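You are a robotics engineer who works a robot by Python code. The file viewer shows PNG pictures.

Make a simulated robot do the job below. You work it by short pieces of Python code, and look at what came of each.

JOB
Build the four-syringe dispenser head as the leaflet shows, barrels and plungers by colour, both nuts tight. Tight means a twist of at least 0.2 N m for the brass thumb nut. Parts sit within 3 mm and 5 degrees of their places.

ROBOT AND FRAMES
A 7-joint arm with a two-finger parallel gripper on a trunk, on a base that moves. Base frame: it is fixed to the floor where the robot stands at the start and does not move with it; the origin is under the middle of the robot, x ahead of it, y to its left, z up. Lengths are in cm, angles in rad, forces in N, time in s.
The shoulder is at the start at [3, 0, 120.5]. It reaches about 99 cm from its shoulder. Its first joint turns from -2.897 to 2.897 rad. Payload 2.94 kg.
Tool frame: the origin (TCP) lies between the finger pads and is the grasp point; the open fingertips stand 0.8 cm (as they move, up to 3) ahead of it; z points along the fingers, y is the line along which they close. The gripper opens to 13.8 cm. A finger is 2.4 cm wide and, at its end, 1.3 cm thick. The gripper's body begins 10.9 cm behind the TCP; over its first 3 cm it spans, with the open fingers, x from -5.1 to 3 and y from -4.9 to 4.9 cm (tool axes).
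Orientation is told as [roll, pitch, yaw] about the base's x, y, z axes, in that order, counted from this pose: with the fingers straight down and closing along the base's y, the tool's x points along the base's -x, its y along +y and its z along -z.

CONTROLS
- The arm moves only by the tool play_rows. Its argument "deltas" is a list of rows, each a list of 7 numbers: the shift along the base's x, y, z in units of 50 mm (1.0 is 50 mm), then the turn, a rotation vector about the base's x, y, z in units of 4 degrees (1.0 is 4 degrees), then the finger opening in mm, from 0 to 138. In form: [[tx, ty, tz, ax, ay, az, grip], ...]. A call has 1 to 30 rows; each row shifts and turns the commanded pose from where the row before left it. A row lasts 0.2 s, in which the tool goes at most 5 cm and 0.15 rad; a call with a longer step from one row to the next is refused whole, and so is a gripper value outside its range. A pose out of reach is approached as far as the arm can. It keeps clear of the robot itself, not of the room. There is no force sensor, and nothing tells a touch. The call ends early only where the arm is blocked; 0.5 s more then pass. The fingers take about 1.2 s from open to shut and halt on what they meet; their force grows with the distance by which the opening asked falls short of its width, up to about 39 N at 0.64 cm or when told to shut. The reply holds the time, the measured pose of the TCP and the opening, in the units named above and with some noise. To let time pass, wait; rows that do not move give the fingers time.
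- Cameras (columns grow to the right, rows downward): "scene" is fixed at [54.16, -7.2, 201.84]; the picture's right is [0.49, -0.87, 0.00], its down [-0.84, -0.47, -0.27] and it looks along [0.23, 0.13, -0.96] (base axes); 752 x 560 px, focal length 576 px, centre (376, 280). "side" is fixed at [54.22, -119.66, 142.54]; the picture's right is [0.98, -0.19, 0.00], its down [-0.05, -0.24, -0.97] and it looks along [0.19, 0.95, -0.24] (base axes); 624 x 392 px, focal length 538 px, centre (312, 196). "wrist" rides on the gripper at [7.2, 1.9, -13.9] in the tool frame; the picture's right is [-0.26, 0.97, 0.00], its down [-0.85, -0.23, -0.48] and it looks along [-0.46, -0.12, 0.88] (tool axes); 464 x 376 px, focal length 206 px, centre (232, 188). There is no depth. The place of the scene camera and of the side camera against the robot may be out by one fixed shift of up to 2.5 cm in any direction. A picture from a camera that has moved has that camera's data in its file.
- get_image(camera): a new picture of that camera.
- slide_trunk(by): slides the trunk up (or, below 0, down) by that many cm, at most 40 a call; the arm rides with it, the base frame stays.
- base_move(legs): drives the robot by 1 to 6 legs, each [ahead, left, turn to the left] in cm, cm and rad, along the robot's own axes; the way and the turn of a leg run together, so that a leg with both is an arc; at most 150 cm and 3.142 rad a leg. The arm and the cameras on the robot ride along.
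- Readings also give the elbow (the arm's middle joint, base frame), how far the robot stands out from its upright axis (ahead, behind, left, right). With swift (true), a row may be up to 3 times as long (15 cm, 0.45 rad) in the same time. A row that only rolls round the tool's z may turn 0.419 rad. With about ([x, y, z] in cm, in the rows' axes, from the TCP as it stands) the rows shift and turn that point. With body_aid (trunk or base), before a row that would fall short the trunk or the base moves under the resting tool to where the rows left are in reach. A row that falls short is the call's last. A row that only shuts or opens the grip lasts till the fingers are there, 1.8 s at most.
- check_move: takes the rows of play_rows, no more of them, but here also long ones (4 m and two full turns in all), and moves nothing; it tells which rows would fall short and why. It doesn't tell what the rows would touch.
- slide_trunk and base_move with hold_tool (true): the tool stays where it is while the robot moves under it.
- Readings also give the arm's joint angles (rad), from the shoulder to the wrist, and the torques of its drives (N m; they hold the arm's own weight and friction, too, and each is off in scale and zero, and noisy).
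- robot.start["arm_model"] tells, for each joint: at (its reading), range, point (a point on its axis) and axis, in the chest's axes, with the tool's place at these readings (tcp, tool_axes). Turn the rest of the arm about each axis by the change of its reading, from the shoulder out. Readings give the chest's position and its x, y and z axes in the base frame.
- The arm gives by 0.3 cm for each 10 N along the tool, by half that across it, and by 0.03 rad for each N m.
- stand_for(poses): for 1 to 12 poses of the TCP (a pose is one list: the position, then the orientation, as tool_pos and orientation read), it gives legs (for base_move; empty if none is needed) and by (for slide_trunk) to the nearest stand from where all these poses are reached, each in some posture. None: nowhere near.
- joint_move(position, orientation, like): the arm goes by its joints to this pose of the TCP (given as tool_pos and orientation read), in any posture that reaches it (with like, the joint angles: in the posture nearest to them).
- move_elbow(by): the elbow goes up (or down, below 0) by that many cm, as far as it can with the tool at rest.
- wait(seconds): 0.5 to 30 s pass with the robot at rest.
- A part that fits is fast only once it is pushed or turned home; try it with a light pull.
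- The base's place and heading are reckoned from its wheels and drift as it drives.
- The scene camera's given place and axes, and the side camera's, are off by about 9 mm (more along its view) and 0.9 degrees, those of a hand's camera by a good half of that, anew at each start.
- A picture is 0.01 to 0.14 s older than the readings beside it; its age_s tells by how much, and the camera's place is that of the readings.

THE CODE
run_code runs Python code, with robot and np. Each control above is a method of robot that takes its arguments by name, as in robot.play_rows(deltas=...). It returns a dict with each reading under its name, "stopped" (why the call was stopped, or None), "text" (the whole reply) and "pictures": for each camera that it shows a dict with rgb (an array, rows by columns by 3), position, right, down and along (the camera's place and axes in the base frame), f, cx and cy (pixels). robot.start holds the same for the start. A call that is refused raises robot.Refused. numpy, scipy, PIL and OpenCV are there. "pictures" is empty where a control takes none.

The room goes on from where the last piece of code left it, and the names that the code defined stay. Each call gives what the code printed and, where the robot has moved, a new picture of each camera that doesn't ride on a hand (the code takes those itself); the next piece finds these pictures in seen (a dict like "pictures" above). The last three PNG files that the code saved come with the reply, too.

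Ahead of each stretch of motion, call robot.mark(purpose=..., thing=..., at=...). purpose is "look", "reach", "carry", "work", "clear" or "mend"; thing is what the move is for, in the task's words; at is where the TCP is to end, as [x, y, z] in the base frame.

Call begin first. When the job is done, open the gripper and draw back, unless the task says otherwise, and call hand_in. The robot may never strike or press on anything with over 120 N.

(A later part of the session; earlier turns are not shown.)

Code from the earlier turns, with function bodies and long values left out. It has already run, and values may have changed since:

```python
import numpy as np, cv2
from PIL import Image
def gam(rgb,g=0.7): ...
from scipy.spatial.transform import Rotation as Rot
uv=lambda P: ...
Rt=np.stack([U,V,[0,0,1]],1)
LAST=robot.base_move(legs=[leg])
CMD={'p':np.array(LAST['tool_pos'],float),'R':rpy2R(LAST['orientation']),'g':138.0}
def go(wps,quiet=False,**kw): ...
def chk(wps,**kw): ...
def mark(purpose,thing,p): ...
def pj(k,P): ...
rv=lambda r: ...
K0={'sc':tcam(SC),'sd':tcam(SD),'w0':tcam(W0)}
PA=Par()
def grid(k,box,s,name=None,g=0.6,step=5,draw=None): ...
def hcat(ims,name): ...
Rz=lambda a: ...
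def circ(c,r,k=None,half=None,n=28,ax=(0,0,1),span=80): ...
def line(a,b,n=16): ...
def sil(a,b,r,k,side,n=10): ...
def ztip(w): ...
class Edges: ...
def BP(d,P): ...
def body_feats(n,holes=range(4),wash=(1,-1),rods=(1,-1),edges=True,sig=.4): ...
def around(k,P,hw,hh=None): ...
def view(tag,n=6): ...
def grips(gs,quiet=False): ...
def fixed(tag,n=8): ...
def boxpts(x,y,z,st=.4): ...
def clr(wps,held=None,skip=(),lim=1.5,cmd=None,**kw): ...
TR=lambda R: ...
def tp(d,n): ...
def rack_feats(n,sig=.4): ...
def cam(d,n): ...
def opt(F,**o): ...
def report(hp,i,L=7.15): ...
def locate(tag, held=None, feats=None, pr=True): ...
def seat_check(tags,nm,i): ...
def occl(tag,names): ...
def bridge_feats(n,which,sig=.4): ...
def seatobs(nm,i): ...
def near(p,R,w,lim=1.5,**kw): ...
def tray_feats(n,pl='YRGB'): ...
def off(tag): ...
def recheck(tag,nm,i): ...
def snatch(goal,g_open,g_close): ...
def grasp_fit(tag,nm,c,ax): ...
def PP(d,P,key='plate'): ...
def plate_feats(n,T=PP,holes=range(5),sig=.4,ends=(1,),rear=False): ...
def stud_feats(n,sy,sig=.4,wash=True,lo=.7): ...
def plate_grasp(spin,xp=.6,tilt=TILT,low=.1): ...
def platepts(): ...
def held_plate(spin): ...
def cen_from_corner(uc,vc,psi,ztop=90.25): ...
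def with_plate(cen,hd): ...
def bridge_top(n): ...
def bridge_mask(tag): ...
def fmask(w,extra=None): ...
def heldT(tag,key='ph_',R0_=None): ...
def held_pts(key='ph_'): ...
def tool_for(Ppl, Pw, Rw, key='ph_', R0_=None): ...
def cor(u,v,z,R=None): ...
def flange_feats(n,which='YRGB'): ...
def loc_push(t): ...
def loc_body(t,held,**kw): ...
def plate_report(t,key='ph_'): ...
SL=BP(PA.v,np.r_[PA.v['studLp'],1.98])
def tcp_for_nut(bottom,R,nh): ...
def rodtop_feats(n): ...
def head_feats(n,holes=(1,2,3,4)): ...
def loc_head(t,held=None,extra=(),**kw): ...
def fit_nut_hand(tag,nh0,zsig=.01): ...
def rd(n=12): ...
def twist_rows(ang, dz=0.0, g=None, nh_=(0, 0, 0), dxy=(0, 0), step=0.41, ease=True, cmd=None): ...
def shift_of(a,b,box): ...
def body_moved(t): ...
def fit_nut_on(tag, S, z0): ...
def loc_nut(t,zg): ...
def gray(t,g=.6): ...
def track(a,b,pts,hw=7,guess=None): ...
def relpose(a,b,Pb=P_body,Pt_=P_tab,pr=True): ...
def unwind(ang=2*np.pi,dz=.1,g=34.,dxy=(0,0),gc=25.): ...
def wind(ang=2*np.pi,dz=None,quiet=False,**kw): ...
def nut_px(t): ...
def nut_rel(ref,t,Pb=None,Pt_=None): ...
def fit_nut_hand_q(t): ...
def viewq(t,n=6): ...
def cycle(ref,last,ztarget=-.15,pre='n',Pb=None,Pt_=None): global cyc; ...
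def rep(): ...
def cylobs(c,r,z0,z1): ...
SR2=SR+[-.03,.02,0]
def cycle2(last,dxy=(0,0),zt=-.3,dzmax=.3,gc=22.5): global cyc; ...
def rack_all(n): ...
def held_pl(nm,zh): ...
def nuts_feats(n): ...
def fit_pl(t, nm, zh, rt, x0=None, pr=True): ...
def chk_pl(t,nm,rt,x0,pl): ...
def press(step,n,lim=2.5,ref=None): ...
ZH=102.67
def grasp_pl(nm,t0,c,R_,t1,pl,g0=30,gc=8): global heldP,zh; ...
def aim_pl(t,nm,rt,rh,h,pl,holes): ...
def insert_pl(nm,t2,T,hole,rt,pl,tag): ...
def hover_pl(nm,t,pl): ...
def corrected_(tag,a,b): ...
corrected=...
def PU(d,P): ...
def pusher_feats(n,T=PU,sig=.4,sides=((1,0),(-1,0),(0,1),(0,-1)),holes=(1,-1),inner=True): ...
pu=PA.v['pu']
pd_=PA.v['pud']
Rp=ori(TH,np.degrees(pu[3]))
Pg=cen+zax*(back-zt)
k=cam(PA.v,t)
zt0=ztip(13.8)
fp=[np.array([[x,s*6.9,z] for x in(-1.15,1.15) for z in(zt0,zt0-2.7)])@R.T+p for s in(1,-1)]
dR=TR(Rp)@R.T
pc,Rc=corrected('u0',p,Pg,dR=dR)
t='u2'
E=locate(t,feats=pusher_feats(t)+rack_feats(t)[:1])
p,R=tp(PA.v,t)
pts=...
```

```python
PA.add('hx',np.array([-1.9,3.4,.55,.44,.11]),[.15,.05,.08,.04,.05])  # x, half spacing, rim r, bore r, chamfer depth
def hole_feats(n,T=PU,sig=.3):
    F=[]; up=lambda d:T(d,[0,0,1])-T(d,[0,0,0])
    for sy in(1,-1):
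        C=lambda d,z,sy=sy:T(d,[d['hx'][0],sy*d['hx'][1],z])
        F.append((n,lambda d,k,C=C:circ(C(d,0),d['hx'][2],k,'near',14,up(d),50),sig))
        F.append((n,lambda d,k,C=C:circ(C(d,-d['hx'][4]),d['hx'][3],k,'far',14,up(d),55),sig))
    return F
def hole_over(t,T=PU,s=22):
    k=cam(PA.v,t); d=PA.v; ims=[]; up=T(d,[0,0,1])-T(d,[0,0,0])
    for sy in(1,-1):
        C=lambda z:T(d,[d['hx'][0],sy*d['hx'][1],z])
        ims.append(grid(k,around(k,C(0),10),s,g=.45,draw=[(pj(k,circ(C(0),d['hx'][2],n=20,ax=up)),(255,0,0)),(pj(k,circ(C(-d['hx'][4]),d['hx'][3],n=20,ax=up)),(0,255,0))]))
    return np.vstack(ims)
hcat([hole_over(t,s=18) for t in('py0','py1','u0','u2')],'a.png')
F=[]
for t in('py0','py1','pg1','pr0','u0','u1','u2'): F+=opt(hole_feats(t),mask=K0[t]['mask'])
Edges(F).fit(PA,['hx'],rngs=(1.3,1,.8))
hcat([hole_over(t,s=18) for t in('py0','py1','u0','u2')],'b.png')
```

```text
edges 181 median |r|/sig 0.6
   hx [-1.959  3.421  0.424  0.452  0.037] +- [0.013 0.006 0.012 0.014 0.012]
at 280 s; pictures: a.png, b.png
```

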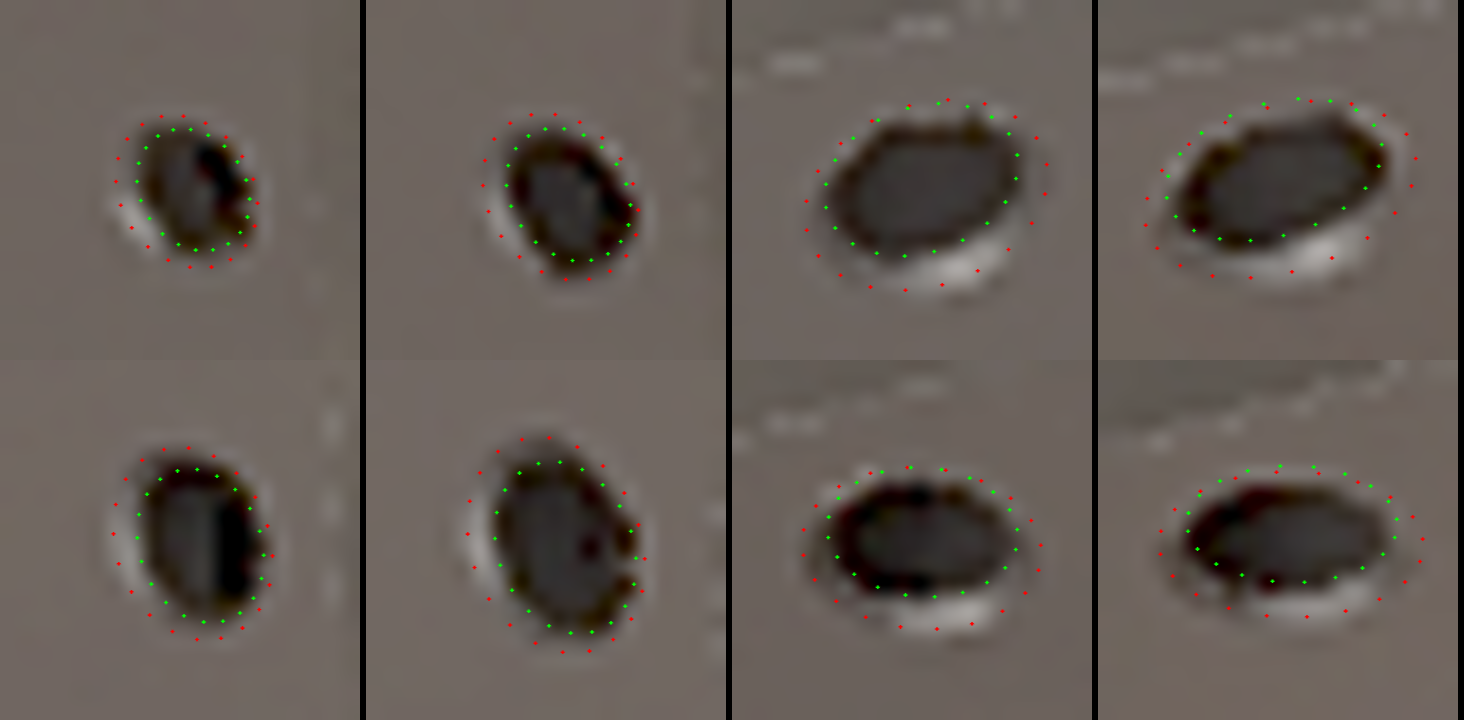

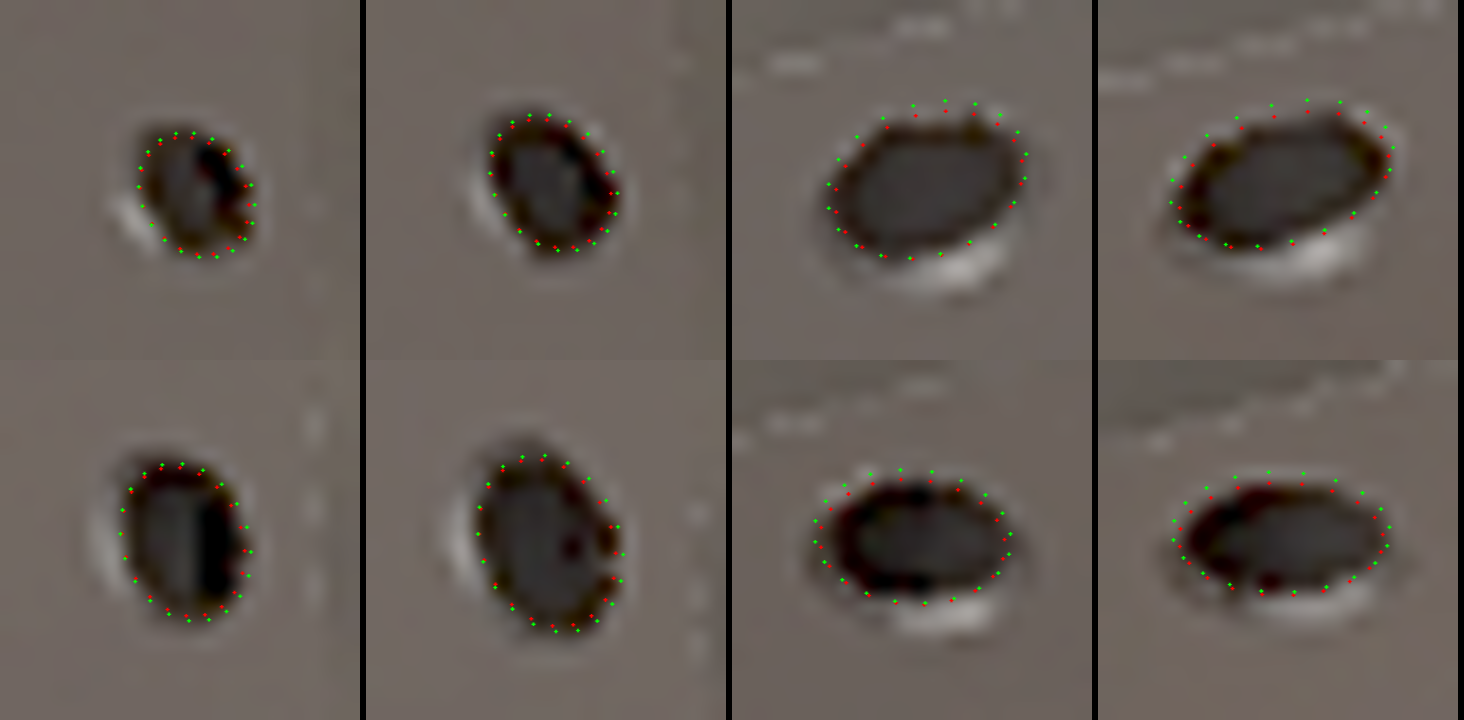

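```python
PA.v['hx']=np.array([-1.87,3.41,.53,.44,.10])
p,R=tp(PA.v,'u2'); UR0=R.T@Rz(pu[3])
PA.add('puh',np.r_[R.T@(pu[:3]-p),0,0,0],[.2,.2,.2,.03,.03,.03]); print(PA.v['puh'])
b_,a_,th_=PA.v['pud'][:3]
heldU=boxpts((-b_,b_),(-a_,a_),(-th_,0),.5)@UR0.T+PA.v['puh'][:3]
RODM=BP(PA.v,[3.628,0,7.0]); byw=PA.v['body'][3]
def pu_target(zb):   # tool pose with the holes over the rods and the plate's underside at zb
    return tool_for([PA.v['hx'][0],0,-th_],np.r_[RODM[:2],zb],Rz(byw+np.pi),key='puh',R0_=UR0)
Pf,Rf=pu_target(RODM[2]+1.4); print(Pf)
p0=uv(CMD['p']); oo=np.array([-.07,-.05,.36]); Rs=TR(CMD['R']); hd=byw-np.pi-pu[3]
Rat=lambda f:Rt@Rz(hd*f)@Rs
W=[(p0+[0,0,2.2],None,118,7),((97.5,15.8,99.5),Rat(.1),118),((88,14.7,107.6),Rat(.38),118),((77,13.2,109.),Rat(.7),118),(Pf-oo+[.8,.1,.7],Rat(.95),118),(Pf-oo,Rf,118)]
kw=dict(speed=14,wspeed=.7)
clr(W,held=heldU,skip=('pusher',),lim=3,**kw); chk(W,**kw)
```

```text
[-0.424 -0.001 -0.352  0.     0.     0.   ]
[ 68.148  12.333 107.306]
26 rows; near: [((-0.12, 'f+', 0), 'floor'), ((1.04, 'held', 25), 'rodL'), ((1.04, 'held', 25), 'rodR'), ((1.41, 'f+', 0), 'rimL'), ((2.41, 'held', 0), 'rimB'), ((2.74, 'f+', 25), 'plB'), ((2.74, 'f-', 25), 'plY')]
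26 every row is in reach
at 280 s; pictures: scene, side
```

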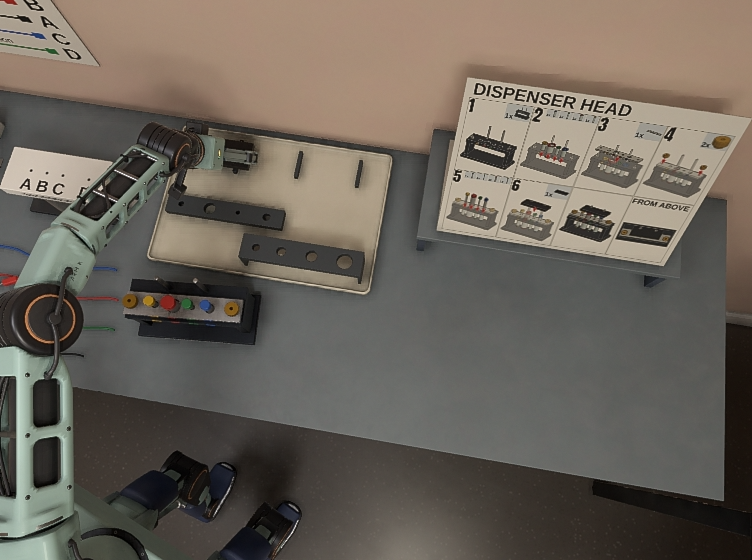

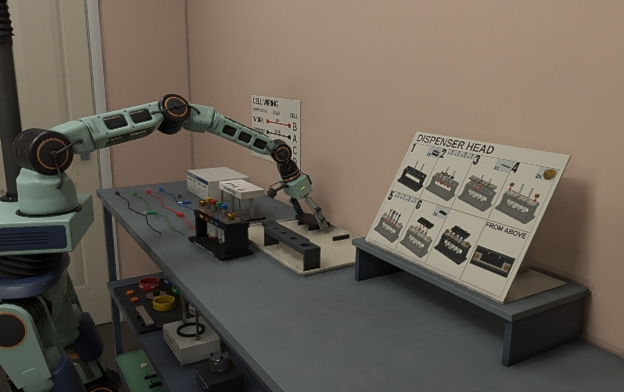

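```python
mark('carry','pusher plate',pu_target(ZH)[0])
go(W,**kw)
t='u3'; view(t); fixed(t,n=12)
Image.fromarray(cv2.resize(gam(K0[t]['rgb'],.6),None,fx=2.5,fy=2.5,interpolation=cv2.INTER_CUBIC)).save('a.png')
hcat([grid(K0['sd_u3'],(190,165,255,235),10),grid(K0['sc_u3'],(115,250,270,350),5)],'b.png')
```

```text
t 285.2 tcp [ 68.094  12.192 106.97 ] cmd [ 68.218  12.383 106.946] rot err deg [ 0.274 -0.146  0.092] grip 13.19 stopped None
  q [-1.063, 1.161, -1.356, 1.389, 0.84, 1.808, 2.433] tau [-0.46, -19.09, -8.0, -4.32, -0.74, 0.66, -0.21] chest [13.99, 17.94, 120.42] elbow [ 49.657  30.21  134.14 ]
u3 tcp(cam) [ 68.177  12.48  107.196] minus cmd [-0.041  0.097  0.25 ] rot [ 0.338 -0.031  0.003]
at 285 s; pictures: scene, side, a.png, b.png
```

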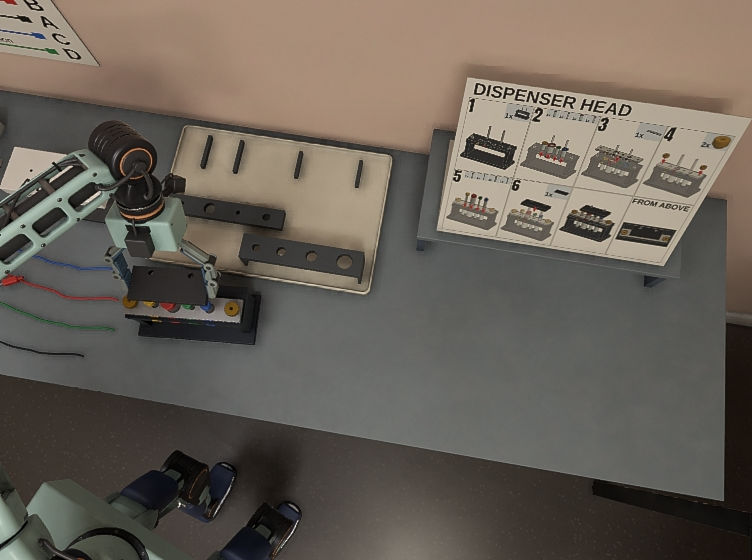

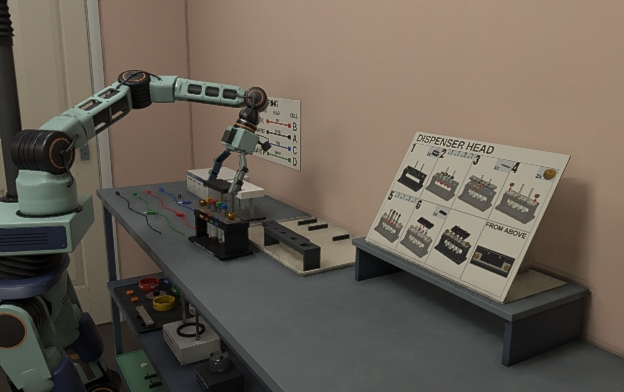

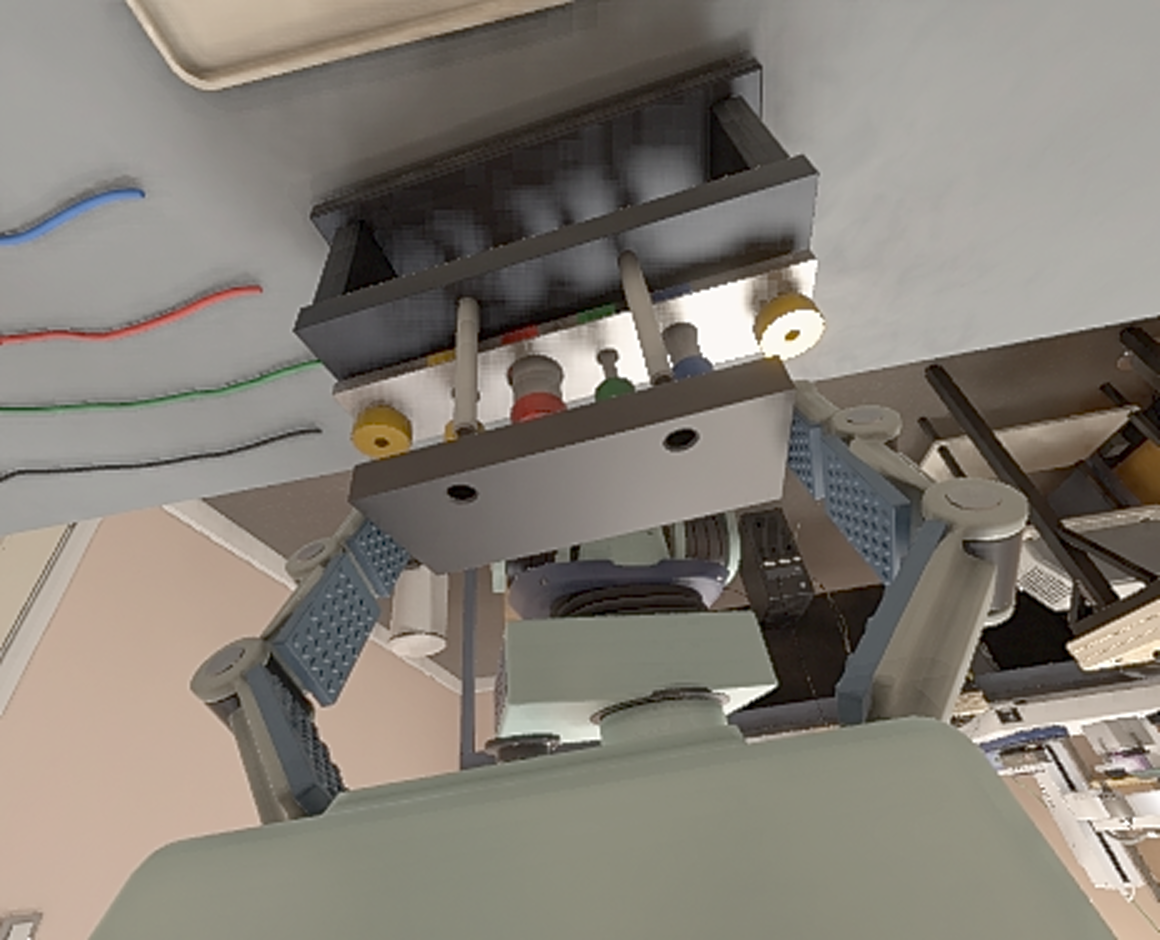

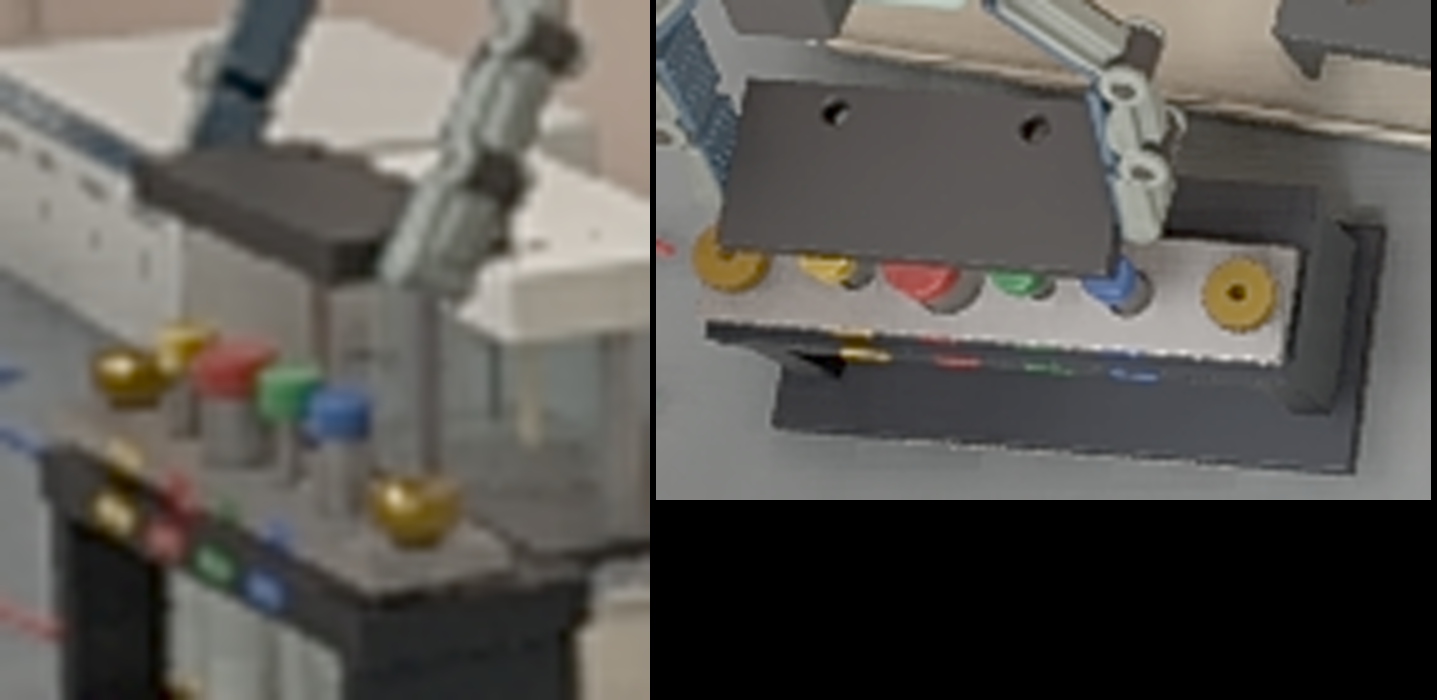

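```python
def back_feats(n):
    F=body_feats(n,holes=(),wash=(),edges=False,rods=())
    for sy in(1,-1):
        for sd_ in(1,-1): F.append((n,lambda d,k,sy=sy,sd_=sd_:sil(BP(d,[d['rod'][0],sy*d['rod'][1],.6]),BP(d,[d['rod'][0],sy*d['rod'][1],ZR]),d['rod'][3],k,sd_,10),.4))
        F.append((n,lambda d,k,sy=sy:circ(BP(d,[d['rod'][0],sy*d['rod'][1],0]),d['rod'][3],k,'near',10,span=60),.4))
        F.append((n,lambda d,k,sy=sy:line(BP(d,[d['top'][0]+3.5,sy*d['top'][2],0]),BP(d,[d['top'][1]-.3,sy*d['top'][2],0]),10),.4))
    F.append((n,lambda d,k:line(BP(d,[d['top'][1],-10.3,0]),BP(d,[d['top'][1],10.3,0]),30),.5))
    F+=plate_feats(n,holes=(),ends=(1,-1),rear=True)
    F+=[(n,lambda d,k,S=S:circ(np.r_[S[:2],101.1],1.25,n=24),.5) for S in(SL,SR2)]
    return F
def meas_pu(t,zr=6.5):
    global ZR; ZR=zr
    E=locate(t,heldU,feats=back_feats(t)); p,R=tp(PA.v,t); print('tcp',p,'off',off(t))
    T=heldT(t,'puh',UR0); PA.add('puh',PA.v['puh'].copy(),[.1,.1,.1,.01,.01,.01])
    E2=Edges(opt(pusher_feats(t,T),mask=K0[t]['mask'])); E2.fit(PA,['puh'],rngs=(2,1.3,1))
    for sy in(1,-1): print(' hole',sy,'bottom - rod top',T(PA.v,[PA.v['hx'][0],sy*3.4,-th_])-BP(PA.v,[3.628,-sy*3.4,7]))
    print(' tilt deg',np.degrees((T(PA.v,[0,0,1])-T(PA.v,[0,0,0]))[:2]))
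    E.draw(PA.v,t,(110,20,350,240),5,'a.png'); E2.draw(PA.v,t,(110,110,350,240),5,'b.png'); return T
puh0=PA.v['puh'].copy()
T=meas_pu('u3')
print(np.round(track('u2','u3',np.array([(460,493),(681,438)])/2.5,hw=4)-np.c_[np.array([(460,493),(681,438)])/2.5,[0,0]],2))
# overhead cross-check
ks=cam(PA.v,'sc_u3'); ks0=cam(PA.v,'sc_u0')
dr=[(pj(ks,circ(T(PA.v,[PA.v['hx'][0],sy*3.4,0]),.53,n=12)),(255,0,0)) for sy in(1,-1)]+[(pj(ks,T(PA.v,[[sx*b_,sy*a_,0] for sx in(1,-1) for sy in(1,-1)])),(0,255,0))]
dr0=[(pj(ks0,circ(BP(PA.v,[3.628,sy*3.4,7]),.39,n=12)),(255,0,0)) for sy in(1,-1)]
Image.fromarray(np.vstack([grid(ks,(124,260,214,310),14,draw=dr),grid(ks0,(124,265,214,295),14,draw=dr0)])).save('c.png')
```

```text
edges 185 median |r|/sig 0.77
   e_u3 [ 0.076 -0.11  -0.001 -0.     0.001  0.003] +- [0.03  0.026 0.028 0.001 0.002 0.001]
tcp [ 68.244  12.331 107.204] off [ 0.026 -0.051  0.258]
edges 73 median |r|/sig 0.63
   puh [-0.413  0.004 -0.392  0.006 -0.002  0.005] +- [0.016 0.011 0.028 0.004 0.003 0.002]
 hole 1 bottom - rod top [ 0.108 -0.007  1.296]
 hole -1 bottom - rod top [ 0.137 -0.004  1.354]
 tilt deg [ 0.148 -0.471]
[[2.03 0.39 0.91]
 [1.08 0.71 0.91]]
at 285 s; pictures: a.png, b.png, c.png
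```

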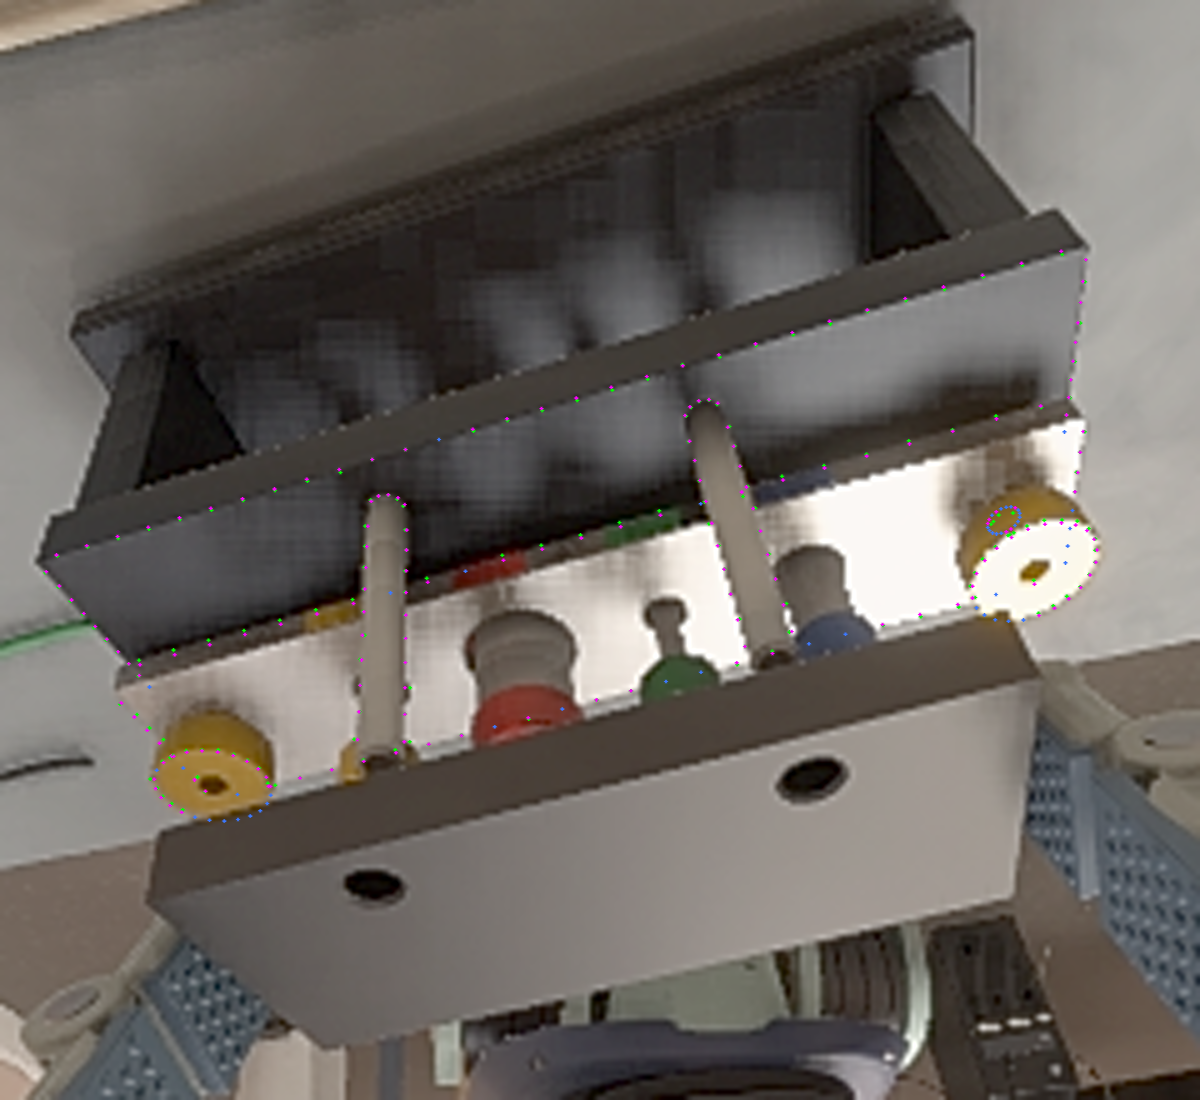

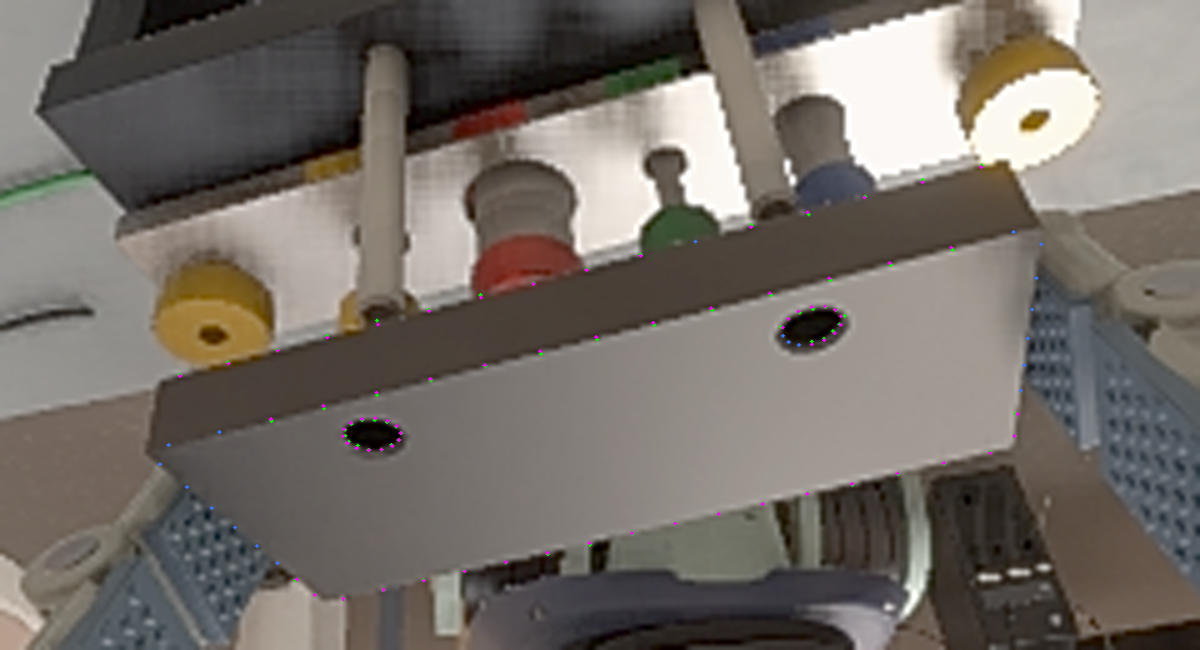

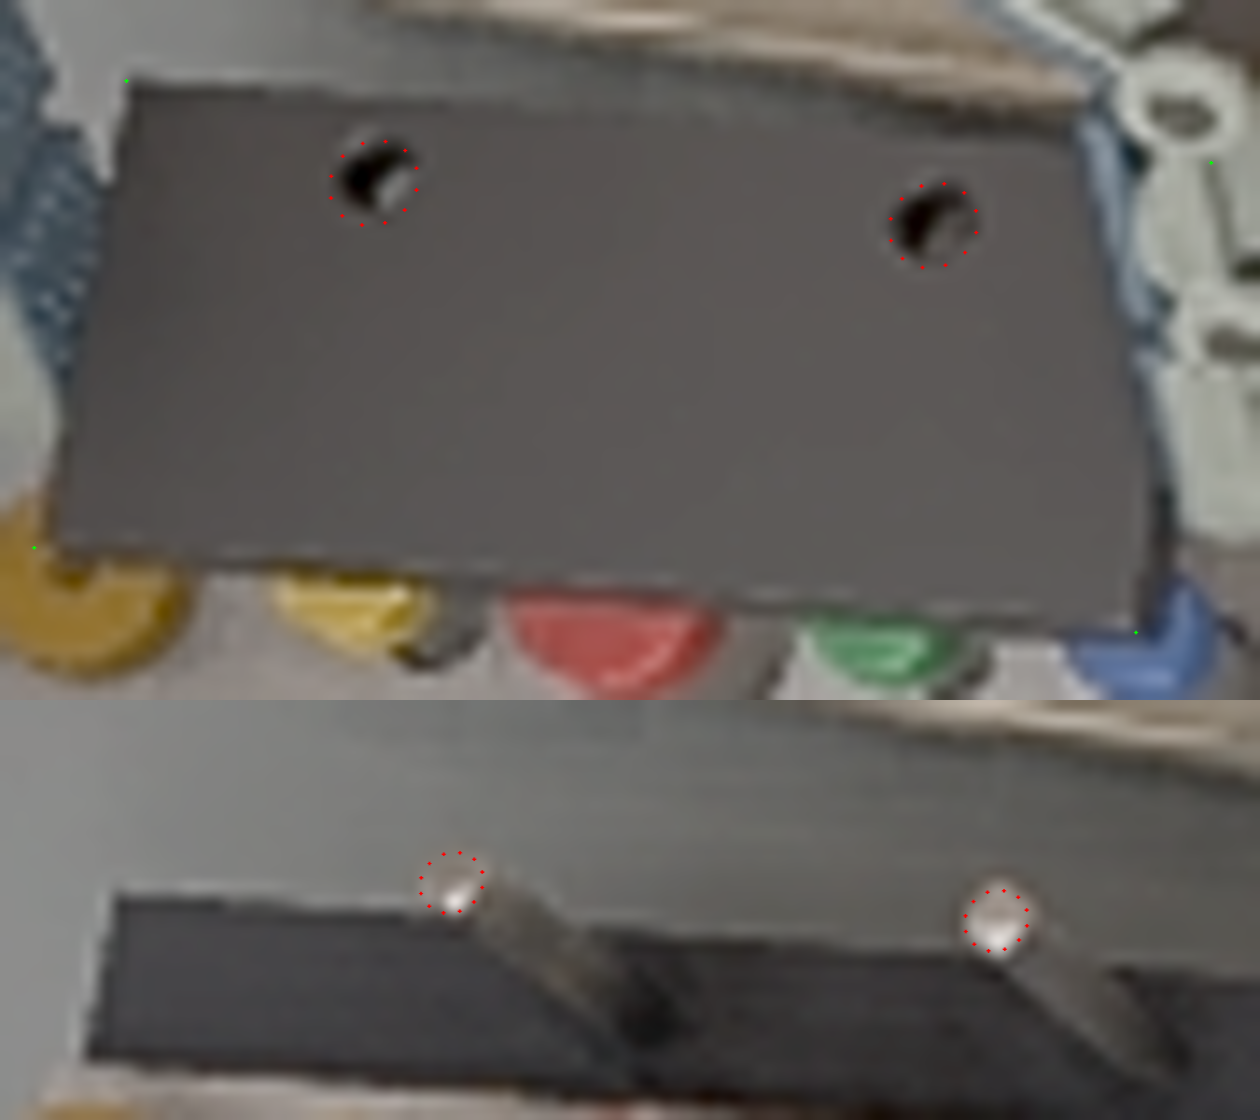

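```python
hm=T(PA.v,[PA.v['hx'][0],0,-th_]); upv=T(PA.v,[0,0,1])-T(PA.v,[0,0,0])
dR=rv(np.cross(upv,[0,0,1])*.6)@Rz(np.radians(.2))
pc,Rc=corrected('u3',hm,RODM+[-.01,0,-.42],dR=dR); print(pc-uv(CMD['p']))
tau_h=np.array(LAST['joint torques'])
go([(pc+[0,0,.95],Rc,118),(pc,Rc,118,1.5)],speed=2.5)
t='u4'; view(t); fixed(t,n=10); T=meas_pu(t,zr=4.8)
ks=cam(PA.v,'sc_'+t); grid(ks,(124,260,224,315),12,'c.png');
```

```text
[-0.133  0.003 -1.747]
t 286.7 tcp [ 68.051  12.336 105.19 ] cmd [ 68.085  12.386 105.199] rot err deg [-0.155 -0.181 -0.155] grip 13.19 stopped None
  q [-1.073, 1.18, -1.344, 1.412, 0.85, 1.773, 2.435] tau [-0.7, -18.88, -7.09, -4.52, -0.06, 1.04, -0.23] chest [14.0, 17.91, 120.42] elbow [ 49.595  30.829 133.66 ]
u4 tcp(cam) [ 68.065  12.396 105.491] minus cmd [-0.02   0.01   0.292] rot [-0.041 -0.1   -0.31 ]
edges 157 median |r|/sig 0.64
   e_u4 [ 0.004 -0.007  0.065 -0.     0.002  0.001] +- [0.029 0.026 0.028 0.001 0.002 0.001]
tcp [ 68.047  12.371 105.586] off [-0.038 -0.015  0.387]
edges 73 median |r|/sig 0.64
   puh [-0.387  0.027 -0.442  0.013  0.001  0.009] +- [0.017 0.012 0.03  0.004 0.003 0.002]
 hole 1 bottom - rod top [-0.07  -0.008 -0.259]
 hole -1 bottom - rod top [ 0.027  0.001 -0.245]
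 tilt deg [-0.102 -0.123]
at 287 s; pictures: scene, side, a.png, b.png, c.png
```

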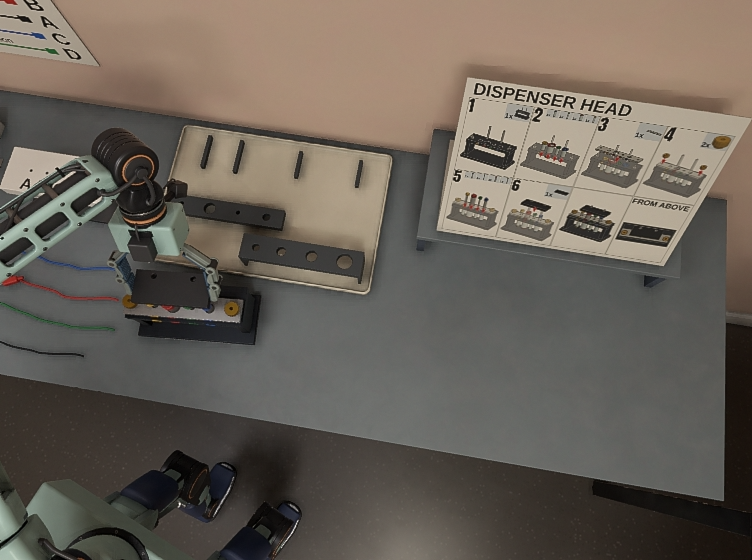

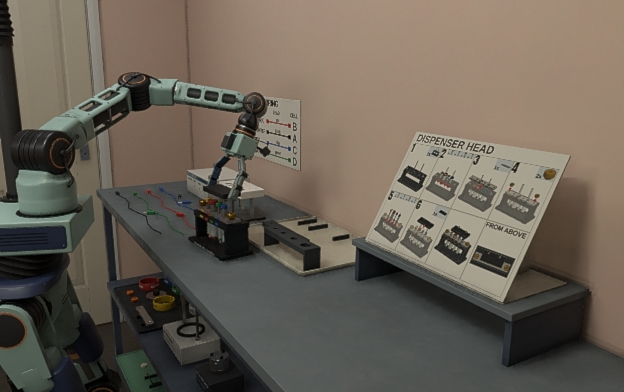

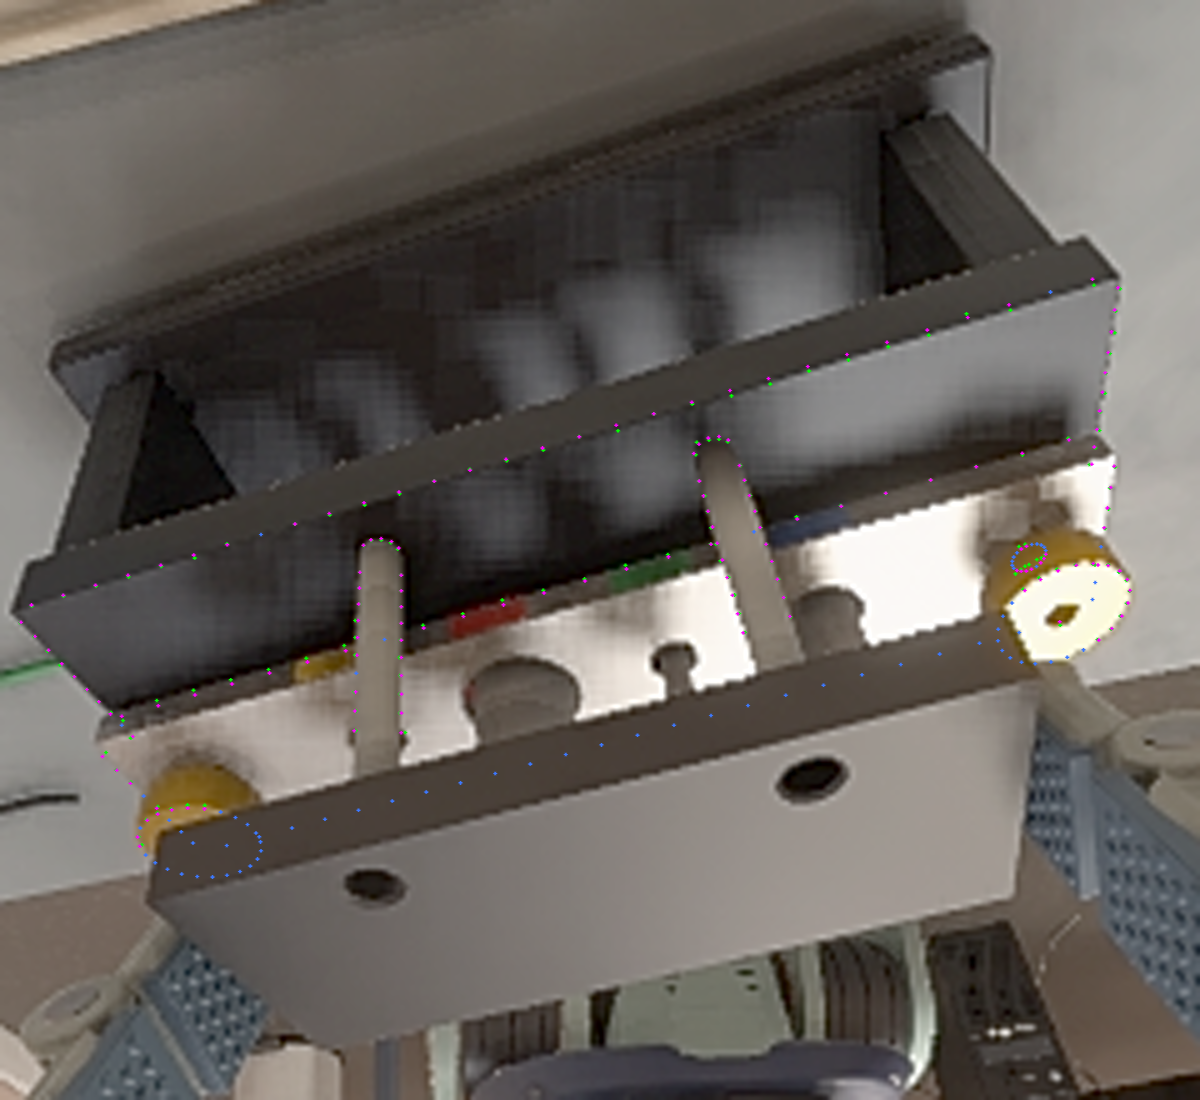

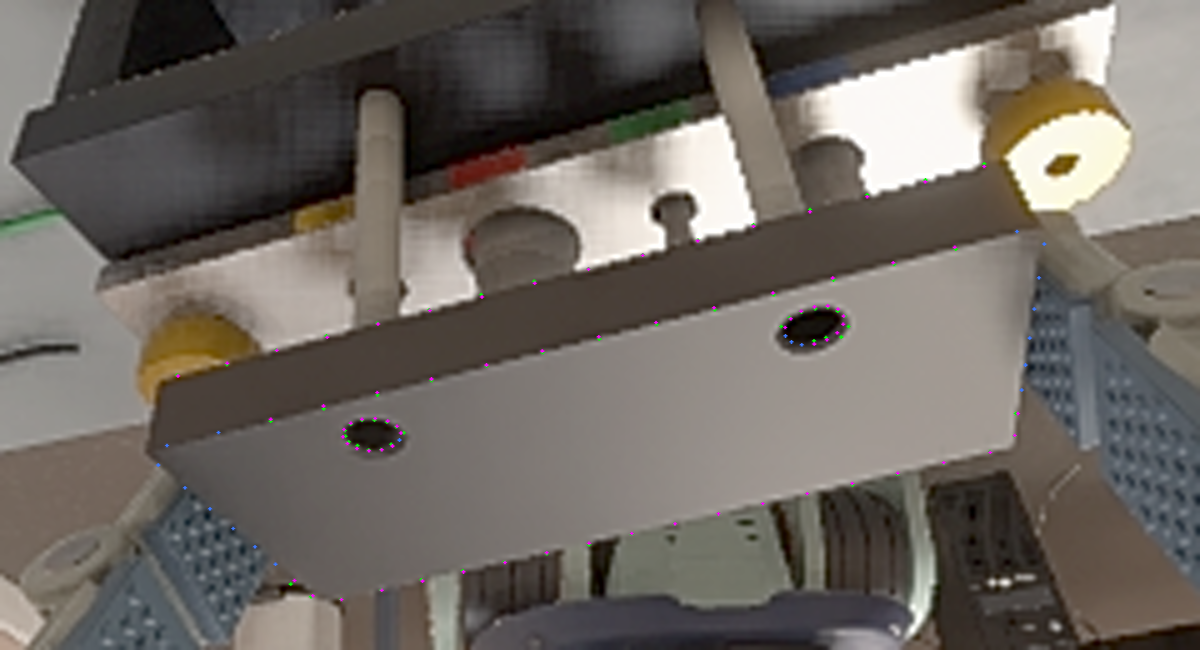

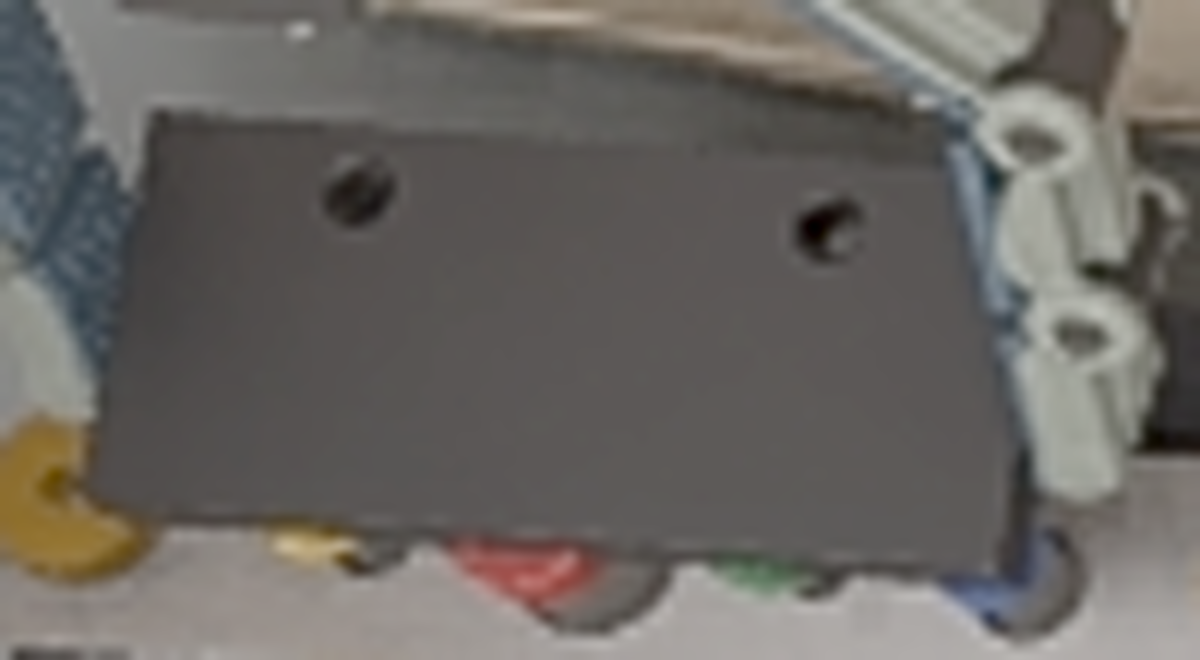

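```python
mark('work','pusher plate',pu_target(ZH)[0])
z0=uv(np.array(LAST['tool_pos']))[2]; t0=LAST['joint torques'][1]
go([(uv(CMD['p'])+[0,0,-.8],None,118)],speed=2.5)
dz=z0-uv(np.array(LAST['tool_pos']))[2]
if dz>.62 and LAST['joint torques'][1]-t0<2.2:
    go([(uv(CMD['p'])+[0,0,-1.5],None,118)],speed=2.2)
t='u5'; view(t); fixed(t,n=10); T=meas_pu(t,zr=2.6)
print('underside z',[round(T(PA.v,[x,y,-th_])[2],2) for x in(-b_,b_) for y in(-a_,a_)])
hcat([grid(K0['sd_'+t],(190,180,255,240),10),grid(K0['sc_'+t],(115,260,250,345),6)],'c.png')
```

```text
t 287.8 tcp [ 67.926  12.286 104.69 ] cmd [ 68.085  12.386 104.399] rot err deg [-0.052 -0.172 -0.09 ] grip 13.19 stopped None
  q [-1.07, 1.19, -1.333, 1.414, 0.857, 1.761, 2.436] tau [-1.12, -19.38, -7.61, -4.38, 0.19, 0.45, -0.26] chest [13.96, 17.89, 120.42] elbow [ 49.673  31.013 132.78 ]
u5 tcp(cam) [ 67.986  12.502 104.78 ] minus cmd [-0.099  0.116  0.381] rot [-0.061 -0.103 -0.335]
edges 147 median |r|/sig 0.64
   e_u5 [ 0.078 -0.151 -0.024  0.     0.001 -0.   ] +- [0.028 0.027 0.027 0.001 0.002 0.001]
tcp [ 68.053  12.354 104.772] off [-0.032 -0.032  0.374]
edges 71 median |r|/sig 0.58
   puh [-0.383  0.048 -0.451  0.015  0.002  0.01 ] +- [0.016 0.012 0.029 0.004 0.003 0.002]
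 hole 1 bottom - rod top [-0.063 -0.05  -1.067]
 hole -1 bottom - rod top [ 0.056 -0.041 -1.045]
 tilt deg [-0.205 -0.203]
underside z [np.float64(104.08), np.float64(104.04), np.float64(104.06), np.float64(104.02)]
at 288 s; pictures: scene, side, a.png, b.png, c.png
```

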